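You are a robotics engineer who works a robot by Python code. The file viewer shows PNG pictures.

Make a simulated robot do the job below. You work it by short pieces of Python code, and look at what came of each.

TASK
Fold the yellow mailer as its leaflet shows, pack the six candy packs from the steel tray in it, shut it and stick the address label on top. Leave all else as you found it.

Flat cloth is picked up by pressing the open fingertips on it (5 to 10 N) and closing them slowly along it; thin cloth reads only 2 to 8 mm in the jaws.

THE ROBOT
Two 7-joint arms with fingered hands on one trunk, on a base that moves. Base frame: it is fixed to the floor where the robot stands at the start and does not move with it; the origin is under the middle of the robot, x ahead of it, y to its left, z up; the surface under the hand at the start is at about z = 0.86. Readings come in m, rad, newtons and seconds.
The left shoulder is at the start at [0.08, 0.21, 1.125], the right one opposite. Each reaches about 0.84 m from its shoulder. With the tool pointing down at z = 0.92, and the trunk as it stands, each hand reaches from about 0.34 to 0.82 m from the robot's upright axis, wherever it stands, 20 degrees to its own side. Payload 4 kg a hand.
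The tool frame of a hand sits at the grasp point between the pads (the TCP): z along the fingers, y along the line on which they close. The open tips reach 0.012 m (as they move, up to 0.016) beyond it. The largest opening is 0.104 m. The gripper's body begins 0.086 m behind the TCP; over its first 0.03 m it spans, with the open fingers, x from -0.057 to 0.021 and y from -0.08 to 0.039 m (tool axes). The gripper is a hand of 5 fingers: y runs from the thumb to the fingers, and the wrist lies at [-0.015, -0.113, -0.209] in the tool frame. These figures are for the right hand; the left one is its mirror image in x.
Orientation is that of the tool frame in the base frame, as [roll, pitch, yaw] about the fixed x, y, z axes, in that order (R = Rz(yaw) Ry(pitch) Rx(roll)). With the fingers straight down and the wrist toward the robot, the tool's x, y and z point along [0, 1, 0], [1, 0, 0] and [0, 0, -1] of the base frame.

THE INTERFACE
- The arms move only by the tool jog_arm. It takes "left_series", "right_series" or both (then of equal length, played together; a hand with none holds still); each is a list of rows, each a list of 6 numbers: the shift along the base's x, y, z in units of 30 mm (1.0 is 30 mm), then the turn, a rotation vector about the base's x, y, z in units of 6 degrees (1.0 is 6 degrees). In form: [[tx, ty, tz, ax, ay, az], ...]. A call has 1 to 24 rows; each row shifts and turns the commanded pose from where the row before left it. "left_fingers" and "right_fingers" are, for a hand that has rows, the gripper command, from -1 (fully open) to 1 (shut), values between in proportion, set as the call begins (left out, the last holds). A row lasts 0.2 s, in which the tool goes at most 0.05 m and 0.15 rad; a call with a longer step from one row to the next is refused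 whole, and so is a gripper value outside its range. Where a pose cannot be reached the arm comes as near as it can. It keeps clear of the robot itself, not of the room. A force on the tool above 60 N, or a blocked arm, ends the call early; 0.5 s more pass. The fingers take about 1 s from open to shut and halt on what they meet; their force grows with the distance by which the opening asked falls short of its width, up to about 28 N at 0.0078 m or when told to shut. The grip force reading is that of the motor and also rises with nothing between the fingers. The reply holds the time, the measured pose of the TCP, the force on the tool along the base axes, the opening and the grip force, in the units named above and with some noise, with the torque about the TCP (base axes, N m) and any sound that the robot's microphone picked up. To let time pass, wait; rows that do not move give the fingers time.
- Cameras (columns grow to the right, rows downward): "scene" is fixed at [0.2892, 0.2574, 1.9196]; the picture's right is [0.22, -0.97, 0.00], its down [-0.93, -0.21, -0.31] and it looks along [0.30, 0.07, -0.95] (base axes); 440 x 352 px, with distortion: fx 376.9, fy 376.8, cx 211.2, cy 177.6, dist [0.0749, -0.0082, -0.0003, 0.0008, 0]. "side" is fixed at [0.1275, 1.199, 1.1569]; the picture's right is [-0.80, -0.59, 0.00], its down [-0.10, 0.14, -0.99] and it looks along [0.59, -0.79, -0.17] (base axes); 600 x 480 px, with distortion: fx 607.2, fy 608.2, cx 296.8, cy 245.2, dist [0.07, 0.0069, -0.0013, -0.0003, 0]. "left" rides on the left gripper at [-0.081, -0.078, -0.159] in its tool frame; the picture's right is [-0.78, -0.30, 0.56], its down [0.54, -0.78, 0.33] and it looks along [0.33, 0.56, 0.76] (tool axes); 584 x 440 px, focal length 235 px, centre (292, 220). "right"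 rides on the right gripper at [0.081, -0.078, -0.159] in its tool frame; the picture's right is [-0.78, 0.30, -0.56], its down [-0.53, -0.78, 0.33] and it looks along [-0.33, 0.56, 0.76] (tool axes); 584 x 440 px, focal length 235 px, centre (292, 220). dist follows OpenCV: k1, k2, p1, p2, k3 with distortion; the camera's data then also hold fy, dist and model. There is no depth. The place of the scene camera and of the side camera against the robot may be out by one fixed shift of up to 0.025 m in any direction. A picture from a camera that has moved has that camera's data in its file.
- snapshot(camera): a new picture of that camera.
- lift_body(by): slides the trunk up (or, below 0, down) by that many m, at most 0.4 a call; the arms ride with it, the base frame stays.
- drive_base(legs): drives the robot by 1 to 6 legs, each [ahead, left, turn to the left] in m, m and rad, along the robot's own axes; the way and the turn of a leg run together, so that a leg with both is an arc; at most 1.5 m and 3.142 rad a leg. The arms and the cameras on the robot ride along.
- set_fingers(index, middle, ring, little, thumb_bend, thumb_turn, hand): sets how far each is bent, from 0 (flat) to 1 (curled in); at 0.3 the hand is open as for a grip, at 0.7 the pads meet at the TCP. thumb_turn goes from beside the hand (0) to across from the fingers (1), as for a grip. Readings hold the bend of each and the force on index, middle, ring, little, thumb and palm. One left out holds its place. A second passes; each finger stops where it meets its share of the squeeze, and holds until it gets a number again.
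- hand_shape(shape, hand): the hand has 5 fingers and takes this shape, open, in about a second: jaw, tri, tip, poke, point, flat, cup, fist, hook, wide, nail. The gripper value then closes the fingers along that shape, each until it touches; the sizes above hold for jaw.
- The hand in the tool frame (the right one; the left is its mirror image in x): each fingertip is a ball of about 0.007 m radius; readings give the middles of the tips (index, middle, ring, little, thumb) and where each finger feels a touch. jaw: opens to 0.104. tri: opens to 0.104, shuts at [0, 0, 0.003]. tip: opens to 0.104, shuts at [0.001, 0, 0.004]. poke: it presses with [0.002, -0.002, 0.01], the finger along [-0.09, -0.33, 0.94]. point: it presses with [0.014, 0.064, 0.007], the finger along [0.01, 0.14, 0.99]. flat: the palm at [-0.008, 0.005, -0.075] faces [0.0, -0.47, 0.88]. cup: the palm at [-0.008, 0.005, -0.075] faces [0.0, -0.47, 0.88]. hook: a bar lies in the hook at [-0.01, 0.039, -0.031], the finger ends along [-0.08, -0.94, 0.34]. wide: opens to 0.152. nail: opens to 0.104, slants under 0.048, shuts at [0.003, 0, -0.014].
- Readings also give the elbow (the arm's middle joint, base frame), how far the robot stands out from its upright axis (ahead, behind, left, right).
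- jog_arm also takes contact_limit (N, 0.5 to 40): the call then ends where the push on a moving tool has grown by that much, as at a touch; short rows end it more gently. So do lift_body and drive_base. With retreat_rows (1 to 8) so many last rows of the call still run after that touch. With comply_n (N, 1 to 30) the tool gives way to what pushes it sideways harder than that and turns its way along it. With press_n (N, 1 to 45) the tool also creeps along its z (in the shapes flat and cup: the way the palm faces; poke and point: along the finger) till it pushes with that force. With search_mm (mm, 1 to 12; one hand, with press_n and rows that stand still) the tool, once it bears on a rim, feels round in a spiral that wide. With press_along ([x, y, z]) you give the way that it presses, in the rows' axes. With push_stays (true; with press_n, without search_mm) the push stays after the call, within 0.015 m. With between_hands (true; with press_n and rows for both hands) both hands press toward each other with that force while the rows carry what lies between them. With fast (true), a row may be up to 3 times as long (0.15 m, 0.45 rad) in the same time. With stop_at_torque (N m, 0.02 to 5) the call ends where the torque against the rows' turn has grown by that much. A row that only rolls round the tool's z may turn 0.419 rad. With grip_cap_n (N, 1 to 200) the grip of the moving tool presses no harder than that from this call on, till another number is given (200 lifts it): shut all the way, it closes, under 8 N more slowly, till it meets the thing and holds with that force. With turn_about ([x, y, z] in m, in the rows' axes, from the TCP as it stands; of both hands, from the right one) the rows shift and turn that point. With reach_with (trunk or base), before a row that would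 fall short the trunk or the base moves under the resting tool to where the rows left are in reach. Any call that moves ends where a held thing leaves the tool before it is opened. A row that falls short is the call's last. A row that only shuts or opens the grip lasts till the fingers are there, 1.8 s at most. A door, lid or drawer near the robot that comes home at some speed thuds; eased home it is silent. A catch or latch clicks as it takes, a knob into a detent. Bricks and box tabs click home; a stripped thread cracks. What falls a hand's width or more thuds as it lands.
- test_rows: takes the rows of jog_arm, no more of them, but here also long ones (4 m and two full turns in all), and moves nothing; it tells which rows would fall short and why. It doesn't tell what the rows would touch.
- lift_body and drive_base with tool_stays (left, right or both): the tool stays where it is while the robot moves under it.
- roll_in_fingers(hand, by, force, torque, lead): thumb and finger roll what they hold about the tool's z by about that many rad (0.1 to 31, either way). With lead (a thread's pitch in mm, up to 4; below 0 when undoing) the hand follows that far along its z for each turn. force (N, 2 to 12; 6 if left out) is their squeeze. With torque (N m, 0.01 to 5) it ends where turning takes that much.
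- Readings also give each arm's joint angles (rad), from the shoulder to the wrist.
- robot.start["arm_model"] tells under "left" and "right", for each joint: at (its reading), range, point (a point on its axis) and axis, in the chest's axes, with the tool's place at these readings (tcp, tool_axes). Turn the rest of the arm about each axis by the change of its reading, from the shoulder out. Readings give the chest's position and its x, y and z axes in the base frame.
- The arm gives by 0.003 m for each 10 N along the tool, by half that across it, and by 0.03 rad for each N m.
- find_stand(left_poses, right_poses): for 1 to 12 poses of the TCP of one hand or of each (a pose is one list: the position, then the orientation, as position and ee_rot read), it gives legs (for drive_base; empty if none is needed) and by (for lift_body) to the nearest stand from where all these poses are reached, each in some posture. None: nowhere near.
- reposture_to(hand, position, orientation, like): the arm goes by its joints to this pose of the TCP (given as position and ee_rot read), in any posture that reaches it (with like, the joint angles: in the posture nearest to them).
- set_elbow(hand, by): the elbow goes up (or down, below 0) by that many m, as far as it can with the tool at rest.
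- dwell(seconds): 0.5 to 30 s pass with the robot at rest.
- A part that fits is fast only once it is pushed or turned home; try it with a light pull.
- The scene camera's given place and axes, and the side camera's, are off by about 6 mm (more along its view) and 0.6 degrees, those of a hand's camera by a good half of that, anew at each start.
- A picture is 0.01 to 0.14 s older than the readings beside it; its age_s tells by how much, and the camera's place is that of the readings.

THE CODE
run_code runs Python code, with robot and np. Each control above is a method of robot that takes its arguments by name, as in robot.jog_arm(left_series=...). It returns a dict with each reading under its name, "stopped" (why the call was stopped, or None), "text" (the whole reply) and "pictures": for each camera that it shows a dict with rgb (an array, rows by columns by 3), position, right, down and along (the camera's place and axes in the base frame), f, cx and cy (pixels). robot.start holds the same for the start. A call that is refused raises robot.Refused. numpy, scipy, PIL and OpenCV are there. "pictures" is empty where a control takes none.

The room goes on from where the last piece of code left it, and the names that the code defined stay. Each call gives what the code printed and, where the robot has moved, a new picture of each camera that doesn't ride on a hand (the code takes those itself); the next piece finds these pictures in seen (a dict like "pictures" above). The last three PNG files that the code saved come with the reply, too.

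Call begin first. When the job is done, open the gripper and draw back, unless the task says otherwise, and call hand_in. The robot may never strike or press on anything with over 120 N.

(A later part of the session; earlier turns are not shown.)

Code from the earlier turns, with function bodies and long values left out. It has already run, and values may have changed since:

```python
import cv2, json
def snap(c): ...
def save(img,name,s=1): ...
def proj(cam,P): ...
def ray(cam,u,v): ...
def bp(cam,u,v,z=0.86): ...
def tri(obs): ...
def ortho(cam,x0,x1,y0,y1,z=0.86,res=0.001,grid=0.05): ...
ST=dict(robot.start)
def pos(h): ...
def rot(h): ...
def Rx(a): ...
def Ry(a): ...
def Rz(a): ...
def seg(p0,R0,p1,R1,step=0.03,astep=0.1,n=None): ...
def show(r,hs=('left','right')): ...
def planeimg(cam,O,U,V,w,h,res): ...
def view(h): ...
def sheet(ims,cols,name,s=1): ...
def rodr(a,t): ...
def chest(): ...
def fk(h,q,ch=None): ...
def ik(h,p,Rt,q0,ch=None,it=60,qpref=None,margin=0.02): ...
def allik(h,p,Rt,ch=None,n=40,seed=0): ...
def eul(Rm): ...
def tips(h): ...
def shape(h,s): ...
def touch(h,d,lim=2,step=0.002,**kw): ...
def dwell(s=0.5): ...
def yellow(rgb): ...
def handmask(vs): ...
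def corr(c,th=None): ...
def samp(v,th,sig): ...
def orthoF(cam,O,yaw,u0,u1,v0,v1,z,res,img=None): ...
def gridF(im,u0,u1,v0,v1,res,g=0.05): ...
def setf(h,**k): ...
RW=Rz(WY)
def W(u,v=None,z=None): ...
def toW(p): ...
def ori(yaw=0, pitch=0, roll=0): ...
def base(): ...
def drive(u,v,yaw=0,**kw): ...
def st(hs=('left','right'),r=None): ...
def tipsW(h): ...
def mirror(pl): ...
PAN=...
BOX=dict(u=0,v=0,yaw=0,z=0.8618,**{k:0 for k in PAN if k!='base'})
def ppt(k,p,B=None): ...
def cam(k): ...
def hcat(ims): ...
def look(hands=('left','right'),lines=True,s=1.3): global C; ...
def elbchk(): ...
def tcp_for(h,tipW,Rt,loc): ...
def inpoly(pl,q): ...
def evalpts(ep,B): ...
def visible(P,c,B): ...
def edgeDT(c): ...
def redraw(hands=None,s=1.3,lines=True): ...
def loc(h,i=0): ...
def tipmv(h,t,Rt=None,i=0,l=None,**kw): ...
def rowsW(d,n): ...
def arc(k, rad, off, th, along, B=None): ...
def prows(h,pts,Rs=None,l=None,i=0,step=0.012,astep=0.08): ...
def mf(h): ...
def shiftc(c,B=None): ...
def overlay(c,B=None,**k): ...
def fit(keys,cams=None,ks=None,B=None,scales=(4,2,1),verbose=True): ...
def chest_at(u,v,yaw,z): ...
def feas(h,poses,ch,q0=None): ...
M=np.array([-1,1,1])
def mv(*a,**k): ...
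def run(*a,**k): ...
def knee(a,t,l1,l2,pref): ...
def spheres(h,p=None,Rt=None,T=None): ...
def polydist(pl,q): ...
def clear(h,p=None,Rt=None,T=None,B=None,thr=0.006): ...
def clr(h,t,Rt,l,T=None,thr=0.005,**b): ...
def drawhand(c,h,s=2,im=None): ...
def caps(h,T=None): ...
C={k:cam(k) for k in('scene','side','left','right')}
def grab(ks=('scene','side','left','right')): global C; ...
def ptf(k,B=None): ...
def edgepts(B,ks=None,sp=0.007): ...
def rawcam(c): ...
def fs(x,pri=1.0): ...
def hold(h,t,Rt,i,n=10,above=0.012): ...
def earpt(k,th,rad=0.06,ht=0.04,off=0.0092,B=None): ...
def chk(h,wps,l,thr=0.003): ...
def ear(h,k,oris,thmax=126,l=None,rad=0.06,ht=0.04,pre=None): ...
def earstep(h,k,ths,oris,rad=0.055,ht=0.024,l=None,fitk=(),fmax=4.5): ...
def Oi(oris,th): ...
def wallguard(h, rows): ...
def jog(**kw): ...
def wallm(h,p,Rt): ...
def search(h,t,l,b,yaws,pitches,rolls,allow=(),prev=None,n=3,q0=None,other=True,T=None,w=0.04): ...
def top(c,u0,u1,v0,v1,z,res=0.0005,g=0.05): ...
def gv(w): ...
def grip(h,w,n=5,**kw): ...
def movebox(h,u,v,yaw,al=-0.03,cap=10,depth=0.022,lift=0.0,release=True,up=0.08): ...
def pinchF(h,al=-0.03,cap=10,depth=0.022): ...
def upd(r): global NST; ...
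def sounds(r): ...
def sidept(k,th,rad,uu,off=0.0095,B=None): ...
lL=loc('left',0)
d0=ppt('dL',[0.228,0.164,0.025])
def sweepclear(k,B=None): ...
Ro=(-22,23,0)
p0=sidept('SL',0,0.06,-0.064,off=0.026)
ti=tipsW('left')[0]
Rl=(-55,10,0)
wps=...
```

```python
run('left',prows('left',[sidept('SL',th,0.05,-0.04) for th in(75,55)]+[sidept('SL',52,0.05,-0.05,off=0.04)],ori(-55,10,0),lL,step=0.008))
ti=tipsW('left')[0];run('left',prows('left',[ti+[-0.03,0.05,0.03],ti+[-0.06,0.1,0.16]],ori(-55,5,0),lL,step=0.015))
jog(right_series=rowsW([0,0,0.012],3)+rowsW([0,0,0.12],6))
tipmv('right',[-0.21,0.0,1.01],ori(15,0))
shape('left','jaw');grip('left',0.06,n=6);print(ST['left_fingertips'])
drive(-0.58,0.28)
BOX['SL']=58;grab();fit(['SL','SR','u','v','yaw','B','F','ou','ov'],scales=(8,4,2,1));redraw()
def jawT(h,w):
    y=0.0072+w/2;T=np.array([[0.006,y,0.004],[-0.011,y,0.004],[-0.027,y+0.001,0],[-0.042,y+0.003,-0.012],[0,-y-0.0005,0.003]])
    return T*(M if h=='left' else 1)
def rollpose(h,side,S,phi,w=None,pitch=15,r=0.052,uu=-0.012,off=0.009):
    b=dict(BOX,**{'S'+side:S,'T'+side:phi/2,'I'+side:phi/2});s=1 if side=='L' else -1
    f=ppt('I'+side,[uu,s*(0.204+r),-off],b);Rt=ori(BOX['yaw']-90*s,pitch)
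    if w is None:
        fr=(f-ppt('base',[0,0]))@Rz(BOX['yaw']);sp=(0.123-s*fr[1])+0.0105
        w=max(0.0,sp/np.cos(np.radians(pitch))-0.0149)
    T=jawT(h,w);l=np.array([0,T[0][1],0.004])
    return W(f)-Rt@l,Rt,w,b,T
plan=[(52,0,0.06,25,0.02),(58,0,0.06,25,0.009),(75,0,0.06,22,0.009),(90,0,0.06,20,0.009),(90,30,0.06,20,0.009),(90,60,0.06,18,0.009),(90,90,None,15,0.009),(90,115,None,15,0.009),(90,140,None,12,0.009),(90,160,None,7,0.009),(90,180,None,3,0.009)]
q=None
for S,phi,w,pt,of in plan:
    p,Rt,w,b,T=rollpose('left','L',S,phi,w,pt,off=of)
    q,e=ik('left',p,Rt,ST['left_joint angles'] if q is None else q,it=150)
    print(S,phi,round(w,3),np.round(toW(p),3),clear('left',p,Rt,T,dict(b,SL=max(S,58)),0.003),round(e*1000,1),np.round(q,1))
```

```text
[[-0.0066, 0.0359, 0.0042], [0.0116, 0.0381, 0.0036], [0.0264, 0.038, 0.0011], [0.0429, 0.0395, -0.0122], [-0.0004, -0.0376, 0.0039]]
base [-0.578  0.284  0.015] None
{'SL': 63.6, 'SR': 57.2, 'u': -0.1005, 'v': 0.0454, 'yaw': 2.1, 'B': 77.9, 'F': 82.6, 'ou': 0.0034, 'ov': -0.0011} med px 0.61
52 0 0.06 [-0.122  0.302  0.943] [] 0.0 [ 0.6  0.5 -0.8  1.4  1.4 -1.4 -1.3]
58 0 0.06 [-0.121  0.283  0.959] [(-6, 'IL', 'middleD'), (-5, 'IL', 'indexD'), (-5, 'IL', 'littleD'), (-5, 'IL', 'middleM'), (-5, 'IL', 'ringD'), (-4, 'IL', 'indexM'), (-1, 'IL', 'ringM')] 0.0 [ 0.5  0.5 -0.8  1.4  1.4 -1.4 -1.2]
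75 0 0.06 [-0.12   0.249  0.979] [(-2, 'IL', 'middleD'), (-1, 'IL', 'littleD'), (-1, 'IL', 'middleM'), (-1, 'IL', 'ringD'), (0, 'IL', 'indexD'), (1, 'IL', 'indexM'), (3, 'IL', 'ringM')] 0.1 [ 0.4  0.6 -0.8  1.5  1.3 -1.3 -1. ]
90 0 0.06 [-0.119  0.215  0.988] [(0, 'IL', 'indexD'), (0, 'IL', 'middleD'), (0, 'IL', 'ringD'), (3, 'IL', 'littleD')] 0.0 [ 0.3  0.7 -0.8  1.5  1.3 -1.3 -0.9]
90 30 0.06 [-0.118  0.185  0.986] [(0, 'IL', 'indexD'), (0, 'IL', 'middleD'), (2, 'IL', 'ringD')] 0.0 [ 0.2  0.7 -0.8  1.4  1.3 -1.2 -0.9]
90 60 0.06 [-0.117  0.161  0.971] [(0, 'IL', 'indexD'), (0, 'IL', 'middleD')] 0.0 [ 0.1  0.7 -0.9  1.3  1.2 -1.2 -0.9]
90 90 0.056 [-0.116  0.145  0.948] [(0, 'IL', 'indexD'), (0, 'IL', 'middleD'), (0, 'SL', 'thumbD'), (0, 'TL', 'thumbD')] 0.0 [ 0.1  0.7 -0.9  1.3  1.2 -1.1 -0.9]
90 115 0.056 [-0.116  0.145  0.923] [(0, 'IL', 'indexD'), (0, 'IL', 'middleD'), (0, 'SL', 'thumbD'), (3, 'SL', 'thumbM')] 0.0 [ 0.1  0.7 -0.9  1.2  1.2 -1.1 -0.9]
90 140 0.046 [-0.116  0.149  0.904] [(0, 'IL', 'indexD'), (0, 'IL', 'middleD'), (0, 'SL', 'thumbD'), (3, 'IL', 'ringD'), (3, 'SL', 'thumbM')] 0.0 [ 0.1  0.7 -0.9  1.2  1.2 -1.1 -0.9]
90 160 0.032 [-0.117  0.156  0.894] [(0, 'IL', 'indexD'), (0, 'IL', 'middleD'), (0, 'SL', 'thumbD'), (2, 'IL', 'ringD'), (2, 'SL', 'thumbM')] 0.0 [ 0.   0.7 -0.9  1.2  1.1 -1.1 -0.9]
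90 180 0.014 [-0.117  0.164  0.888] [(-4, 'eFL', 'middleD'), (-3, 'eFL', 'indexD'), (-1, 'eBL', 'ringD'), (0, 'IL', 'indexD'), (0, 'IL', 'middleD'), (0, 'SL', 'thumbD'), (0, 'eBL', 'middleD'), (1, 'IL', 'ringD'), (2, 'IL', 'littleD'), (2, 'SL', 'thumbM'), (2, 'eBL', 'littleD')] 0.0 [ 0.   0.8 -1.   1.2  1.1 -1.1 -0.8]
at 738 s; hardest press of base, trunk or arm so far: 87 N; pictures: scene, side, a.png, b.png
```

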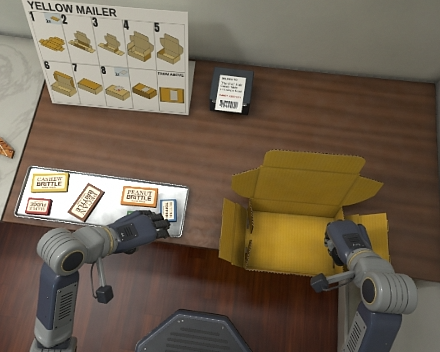

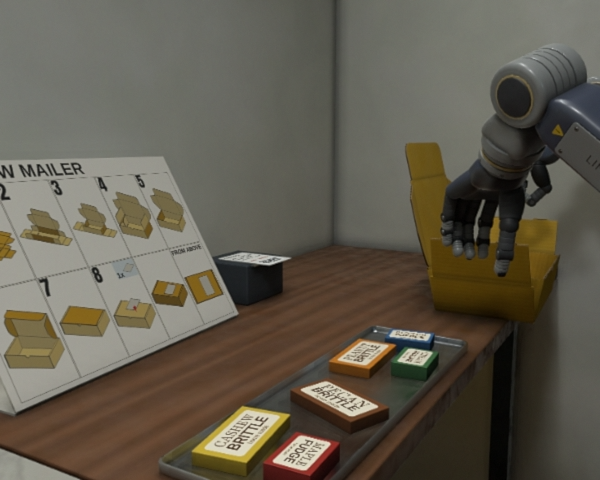

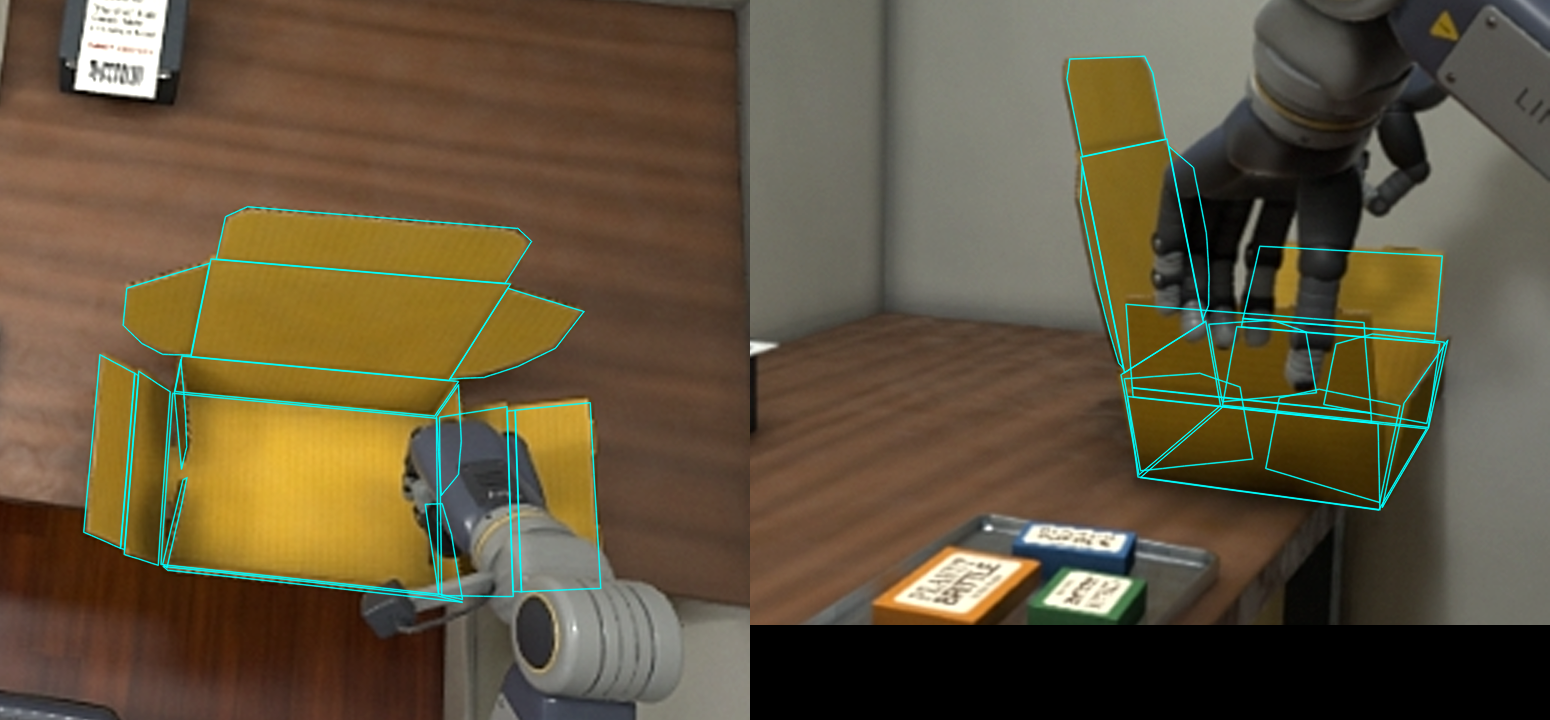

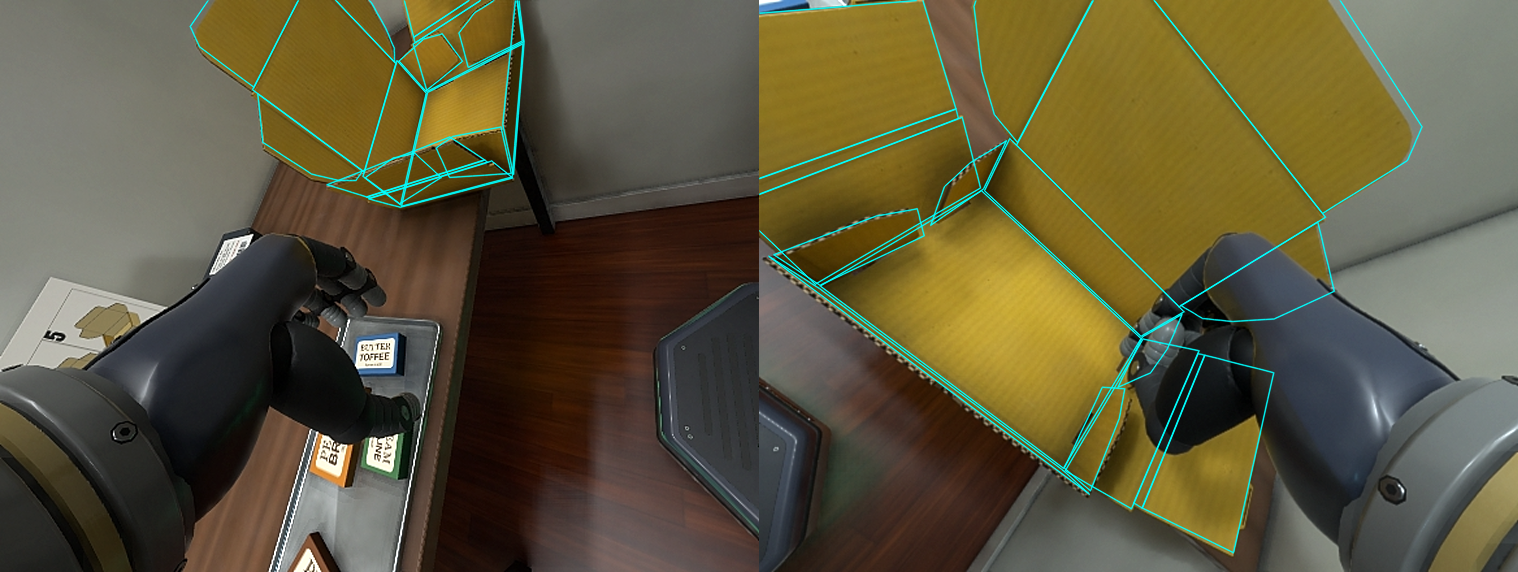

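```python
t=ppt('base',[0.005,-0.03,0.0088]);Rh=ori(8,-3);lR=loc('right',0);print(clr('right',t,Rh,lR,thr=0.015))
tipmv('right',t+[0,0,0.13],Rh);hold('right',t,Rh,0,n=14)
def rollstep(h,side,S,phi,w,pt,of=0.009,fitk=True,r=0.052,cap=10,n=None,uu=-0.012):
    p,Rt,w,b,T=rollpose(h,side,S,phi,w,pt,r=r,off=of,uu=uu)
    rows=seg(pos(h),rot(h),p,Rt,0.005,0.04,n=n)
    rr=run(h,rows,**{h+'_fingers':gv(w)},grip_cap_n=cap);F=mf(h)
    print(S,phi,'w',round(w,3),ST[h+'_gripper_width'],F,ST[h+'_finger forces'],end=' ')
    BOX.update({k:b[k] for k in('S'+side,'T'+side,'I'+side)});grab()
    if fitk: fit(['S'+side,'T'+side,'I'+side,'B','F'],scales=(6,3,1))
    return np.linalg.norm(F)
p,Rt,w,b,T=rollpose('left','L',55,0,0.06,25,off=0.025)
mv('left',p+RW@np.array([0,0.03,0.03]),Rt,quiet=True);mv('left',p,Rt,quiet=True,step=0.01)
for S,phi,w,pt,of in plan[1:6]:
    if rollstep('left','L',S,phi,w,pt,of)>6: break
redraw()
```

```text
[(0, 'base', 'indexD'), (3, 'table', 'indexD')]
hold right [1.2, -0.2, 14.9] [-0.0965  0.014   0.8699]
58 0 w 0.06 0.0594 [0.   0.22 0.15] [0.0, 0.1, 0.0, 0.0, 0.0, 0.0] {'SL': 70.2, 'TL': 77.4, 'IL': -92.9, 'B': 77.6, 'F': 82.4} med px 0.72
75 0 w 0.06 0.0594 [0.51 0.13 0.3 ] [0.1, 0.3, 0.1, 0.0, 0.0, 0.0] {'SL': 99.0, 'TL': -114.9, 'IL': 88.3, 'B': 77.7, 'F': 82.6} med px 1.06
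90 0 w 0.06 0.0594 [-0.    0.27  0.31] [0.0, 0.6, 0.0, 0.1, 0.0, 0.1] {'SL': 97.4, 'TL': -48.2, 'IL': 38.8, 'B': 77.9, 'F': 80.9} med px 0.98
90 30 w 0.06 0.0595 [0.19 1.16 0.31] [0.8, 1.0, 0.0, 0.0, 0.1, 0.0] {'SL': 91.6, 'TL': 22.2, 'IL': 4.2, 'B': 77.8, 'F': 82.6} med px 0.81
90 60 w 0.06 0.0601 [-0.54  1.74  2.23] [2.1, 0.1, 0.0, 0.0, 0.0, 0.1] {'SL': 91.3, 'TL': 28.9, 'IL': 30.0, 'B': 77.9, 'F': 81.8} med px 0.8
at 761 s; hardest press of base, trunk or arm so far: 87 N; pictures: scene, side, a.png, b.png
```

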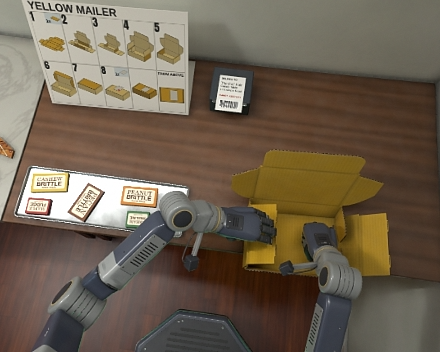

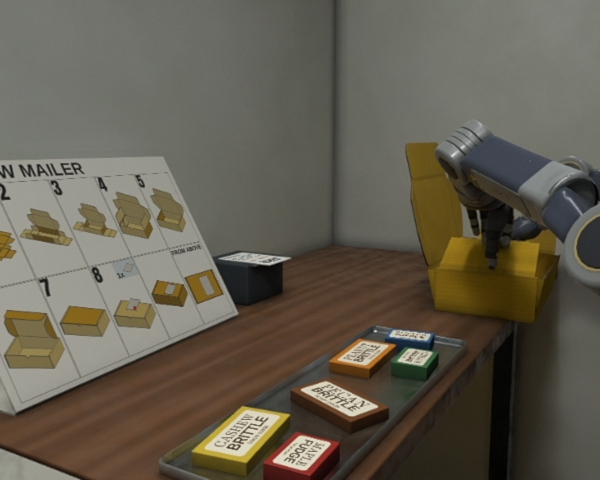

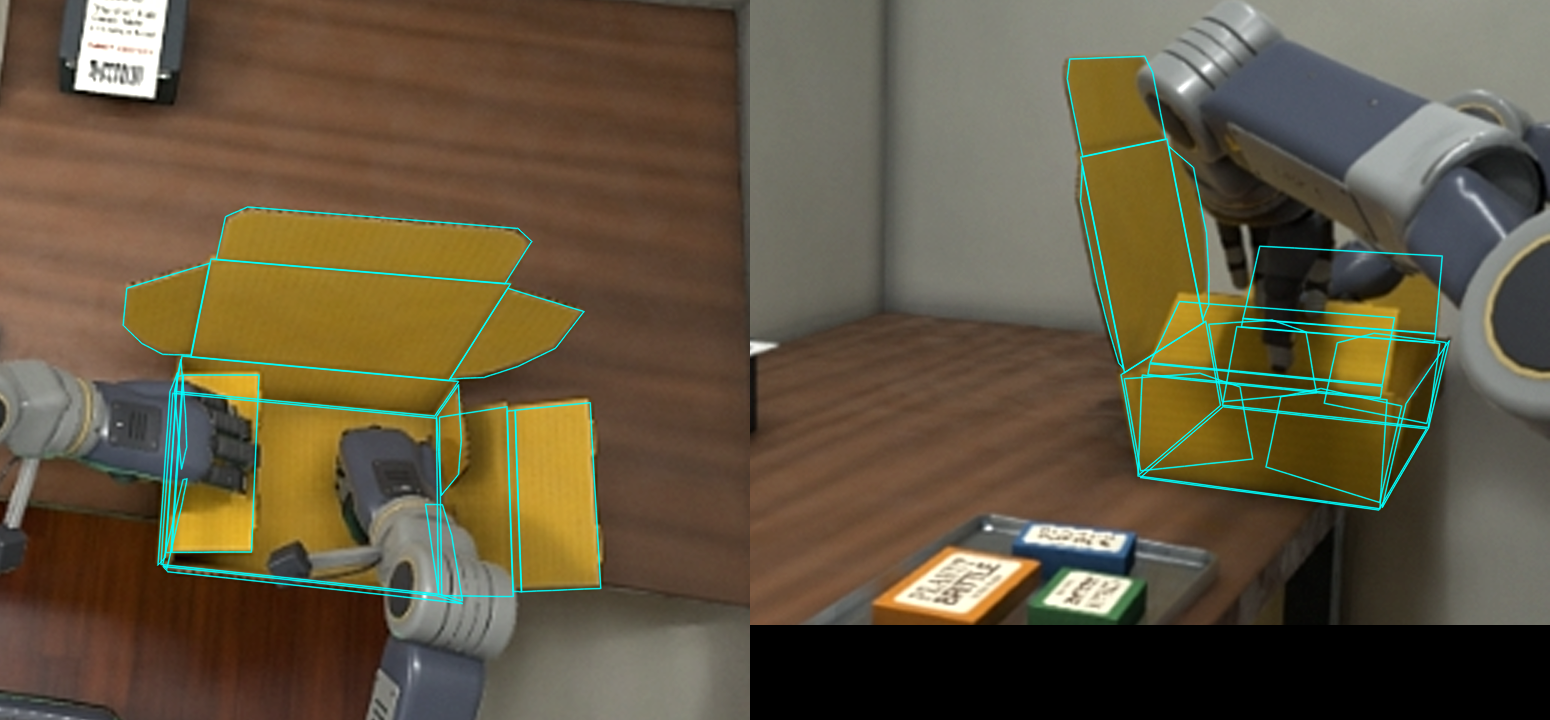

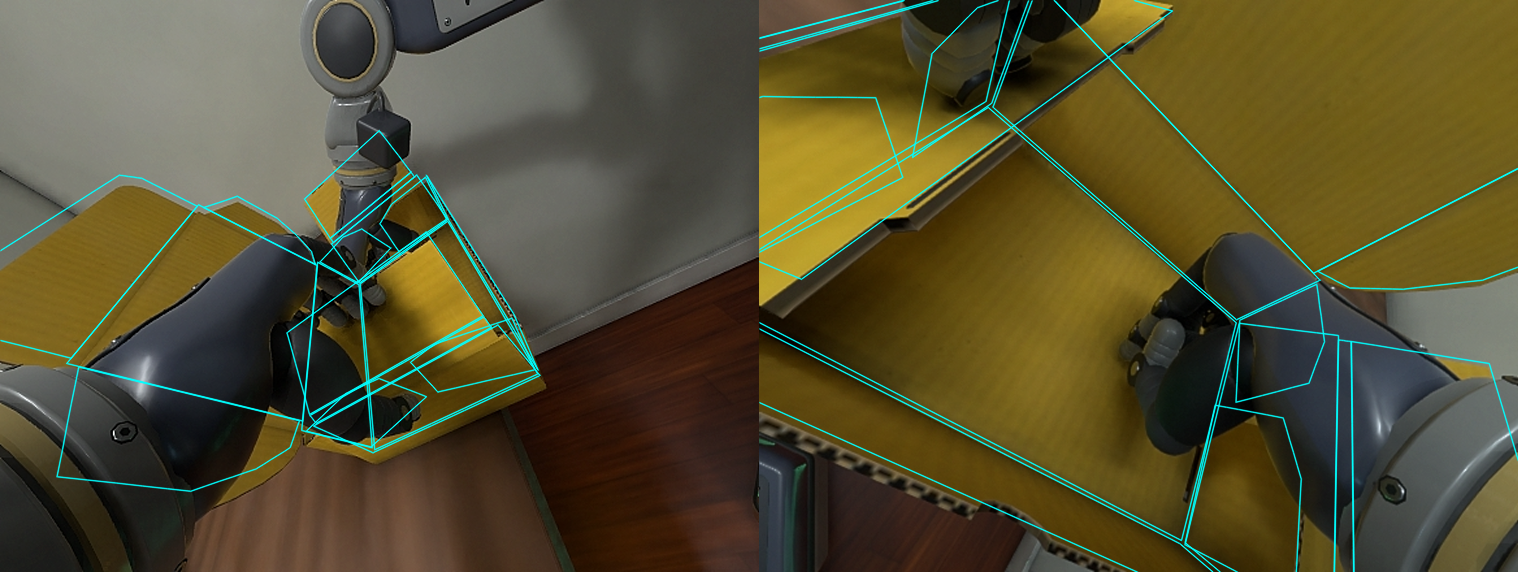

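```python
def rollstep(h,side,S,phi,w,pt,of=0.009,r=0.052,cap=10,n=None,uu=-0.012,dw=0):
    if w is None: w=rollpose(h,side,S,phi,None,pt,r=r,off=of,uu=uu)[2]+dw
    p,Rt,w,b,T=rollpose(h,side,S,phi,w,pt,r=r,off=of,uu=uu)
    rows=seg(pos(h),rot(h),p,Rt,0.005,0.04,n=n)
    rr=run(h,rows,**{h+'_fingers':gv(w)},grip_cap_n=cap);F=mf(h)
    print(S,phi,'w',round(w,3),ST[h+'_gripper_width'],F,ST[h+'_finger forces'],'other',ST[('left' if h=='right' else 'right')+'_ft_force'])
    BOX.update({k:b[k] for k in('S'+side,'T'+side,'I'+side)})
    return np.linalg.norm(F)
for phi,pt in((75,16),(90,15),(103,15),(115,15)):
    if rollstep('left','L',90,phi,0.066,pt)>6: break
grab();redraw(lines=False)
```

```text
90 75 w 0.066 0.0656 [0.71 0.81 1.93] [0.3, 1.3, 0.1, 0.0, 0.0, 0.0] other [0.0, -1.1, 14.4]
90 90 w 0.066 0.0658 [-0.35  2.57  3.77] [0.0, 4.0, 0.0, 0.0, 0.1, 0.0] other [2.8, 0.3, 13.6]
90 103 w 0.066 0.066 [-0.84  0.97  6.62] [0.2, 6.4, 0.0, 0.0, 0.0, 0.0] other [3.2, -0.3, 15.3]
at 766 s; hardest press of base, trunk or arm so far: 87 N; pictures: scene, side, a.png, b.png
```

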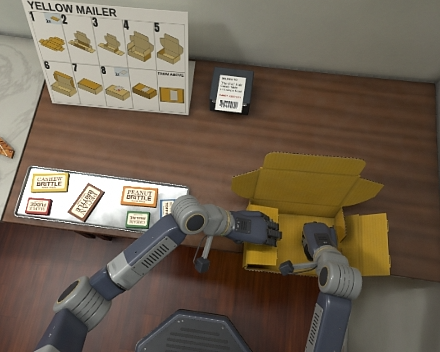

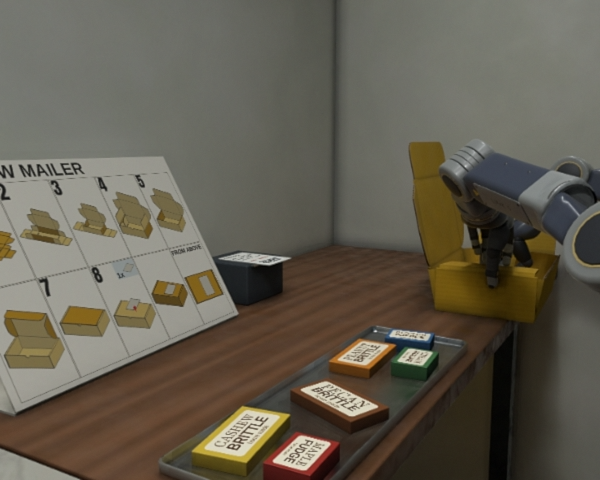

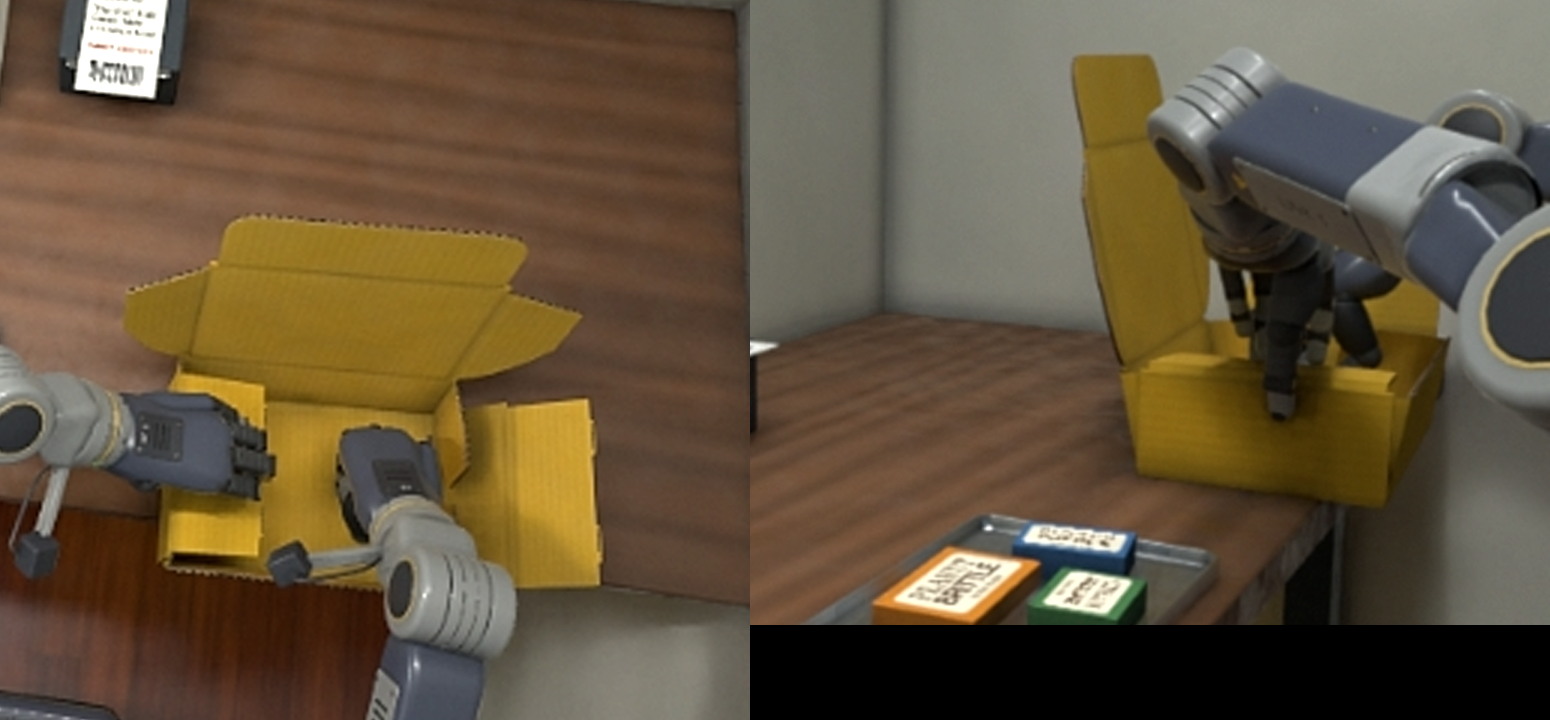

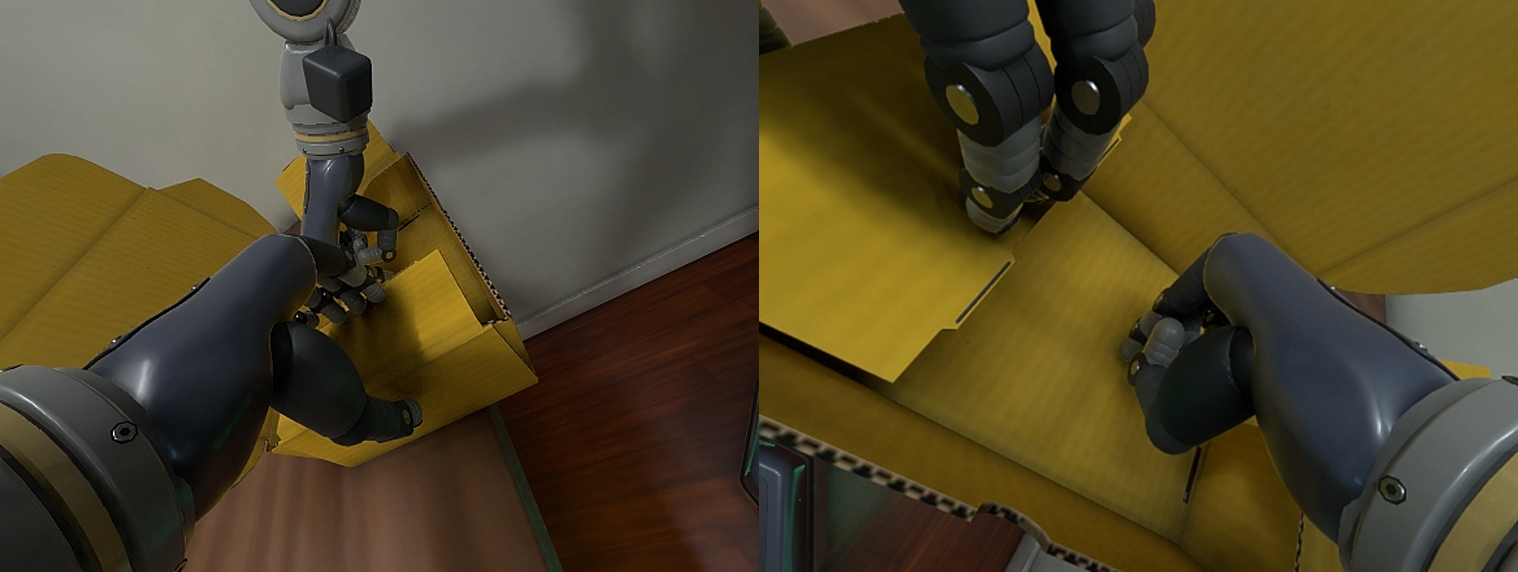

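```python
def zoom(c,box,s,g=1.5):
    x0,y0,x1,y1=box;return cv2.resize(np.clip(c['rgb'][y0:y1,x0:x1]*g,0,255).astype(np.uint8),None,fx=s,fy=s,interpolation=cv2.INTER_CUBIC)
save(hcat([zoom(C['left'],(300,170,430,330),5),zoom(C['side'],(420,245,570,330),6)]),'z.png')
BOX.update(TL=35,IL=60,B=80);fit(['SL','TL','IL','B','F'],cams=[C['right'],C['scene'],C['side']],scales=(4,2,1));print(tipsW('left'));redraw()
```

```text
{'SL': 92.4, 'TL': 34.6, 'IL': 56.9, 'B': 79.2, 'F': 81.0} med px 0.71
[[-0.11822208  0.10758781  0.94371977]
 [-0.10221365  0.10763579  0.94281537]
 [-0.08638245  0.10984646  0.94536805]
 [-0.06966695  0.11277067  0.95819346]
 [-0.11535565  0.18581904  0.92250188]]
at 766 s; hardest press of base, trunk or arm so far: 87 N; pictures: z.png, a.png, b.png
```

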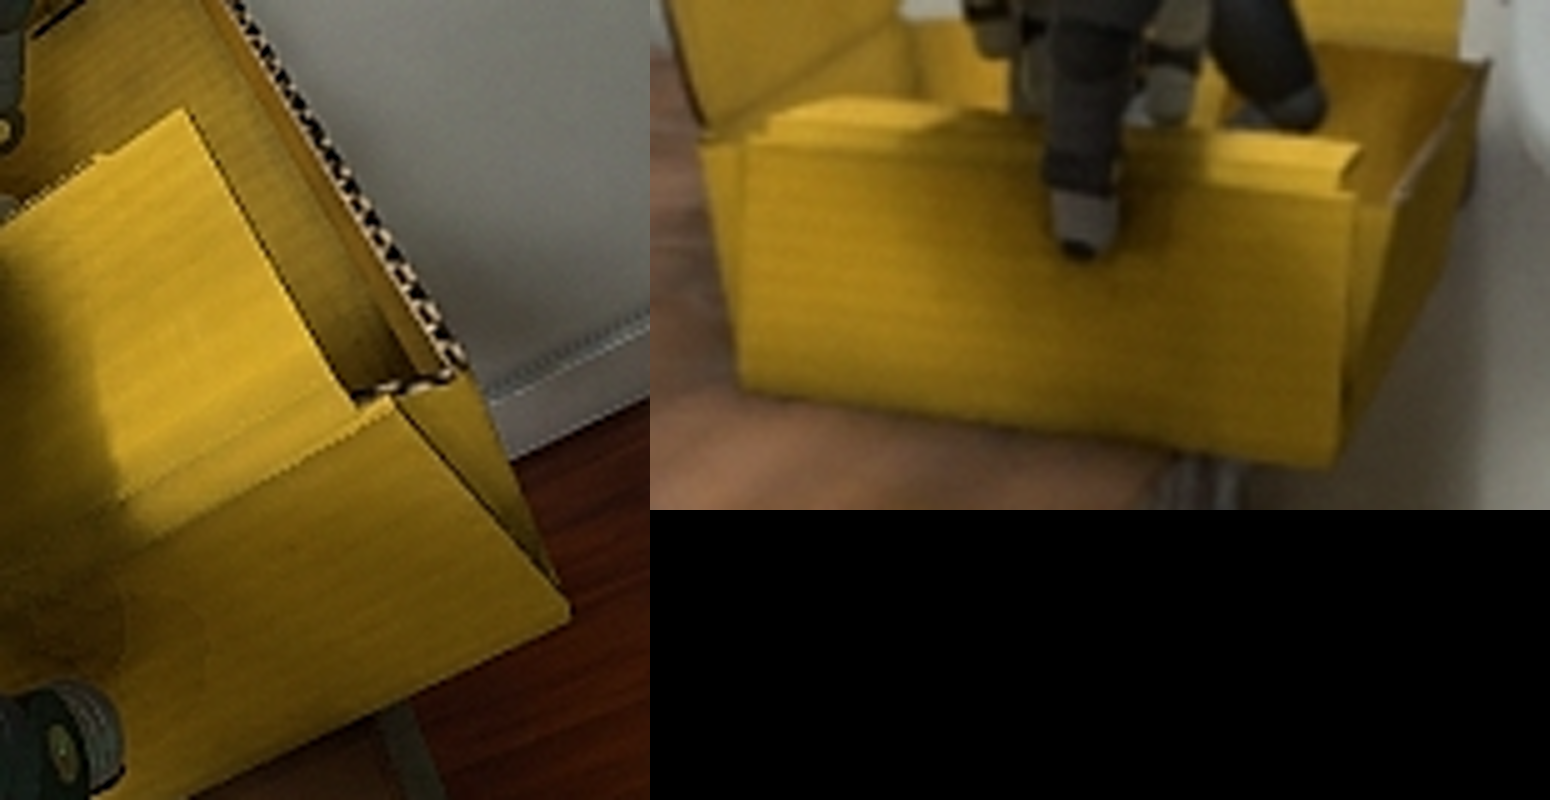

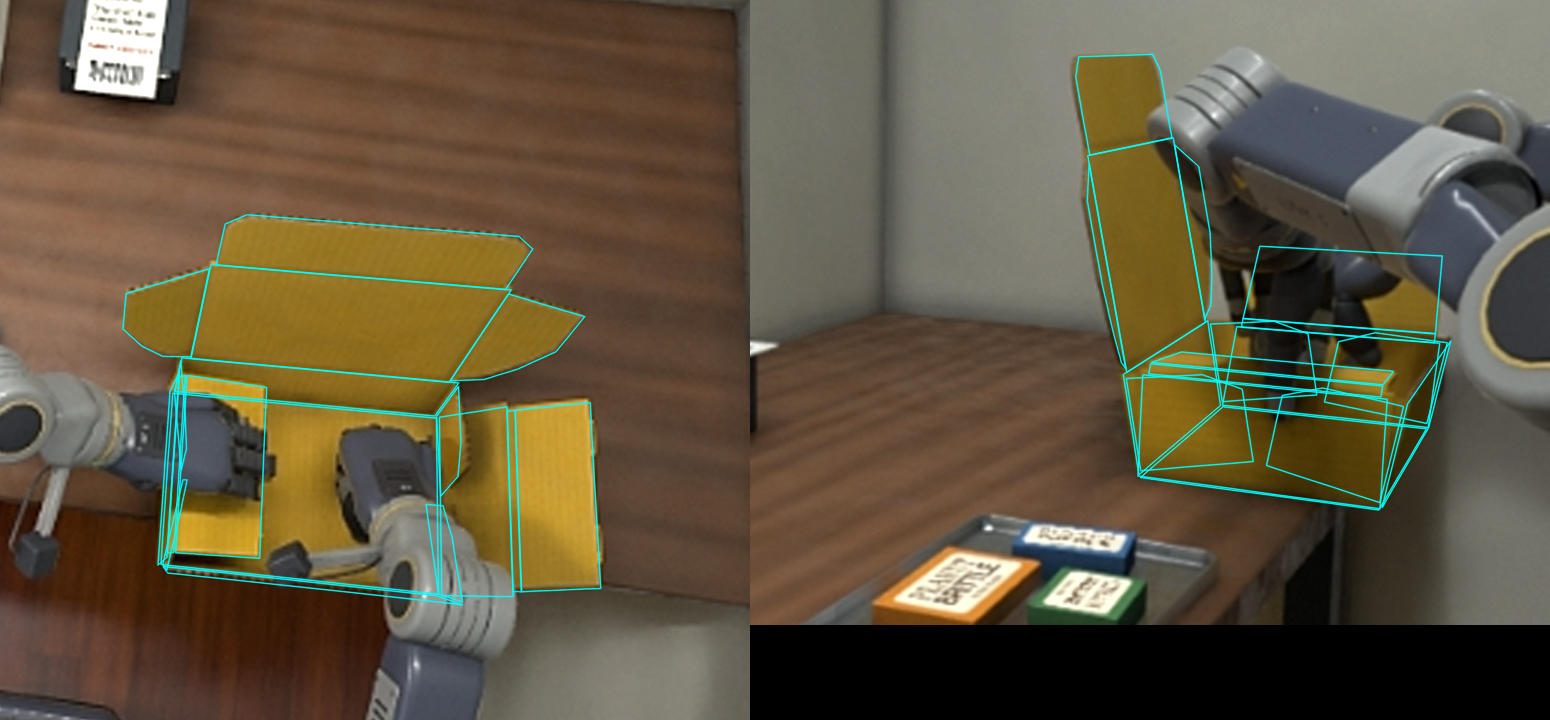

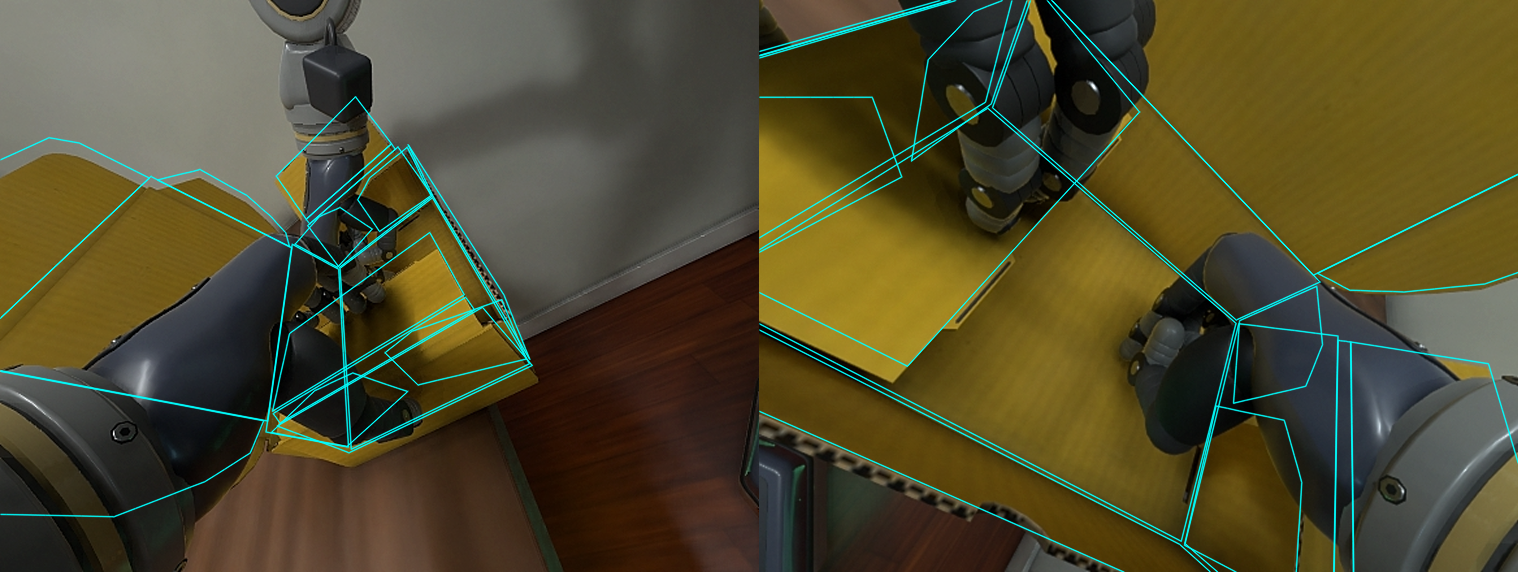

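```python
for phi,pt,dw in((110,15,0.006),(118,15,0.005),(126,14,0.004)):
    if rollstep('left','L',90,phi,None,pt,r=0.049,dw=dw)>13: break
grab();fit(['SL','TL','IL','B','F'],cams=[C['right'],C['scene'],C['side']],scales=(4,2,1));redraw(lines=False)
save(hcat([zoom(C['left'],(300,170,430,330),5),zoom(C['side'],(420,245,570,330),6)]),'z.png')
```

```text
90 110 w 0.06 0.061 [ 0.94 -0.63 11.57] [0.7, 10.4, 0.0, 0.0, 0.0, 0.0] other [3.3, 1.1, 13.5]
90 118 w 0.058 0.0596 [ 2.01  0.49 20.49] [1.3, 18.5, 0.0, 0.0, 0.1, 0.0] other [3.0, 0.5, 14.5]
{'SL': 91.8, 'TL': 55.6, 'IL': 57.9, 'B': 79.2, 'F': 80.7} med px 0.72
at 769 s; hardest press of base, trunk or arm so far: 87 N; pictures: scene, side, a.png, b.png, z.png
```

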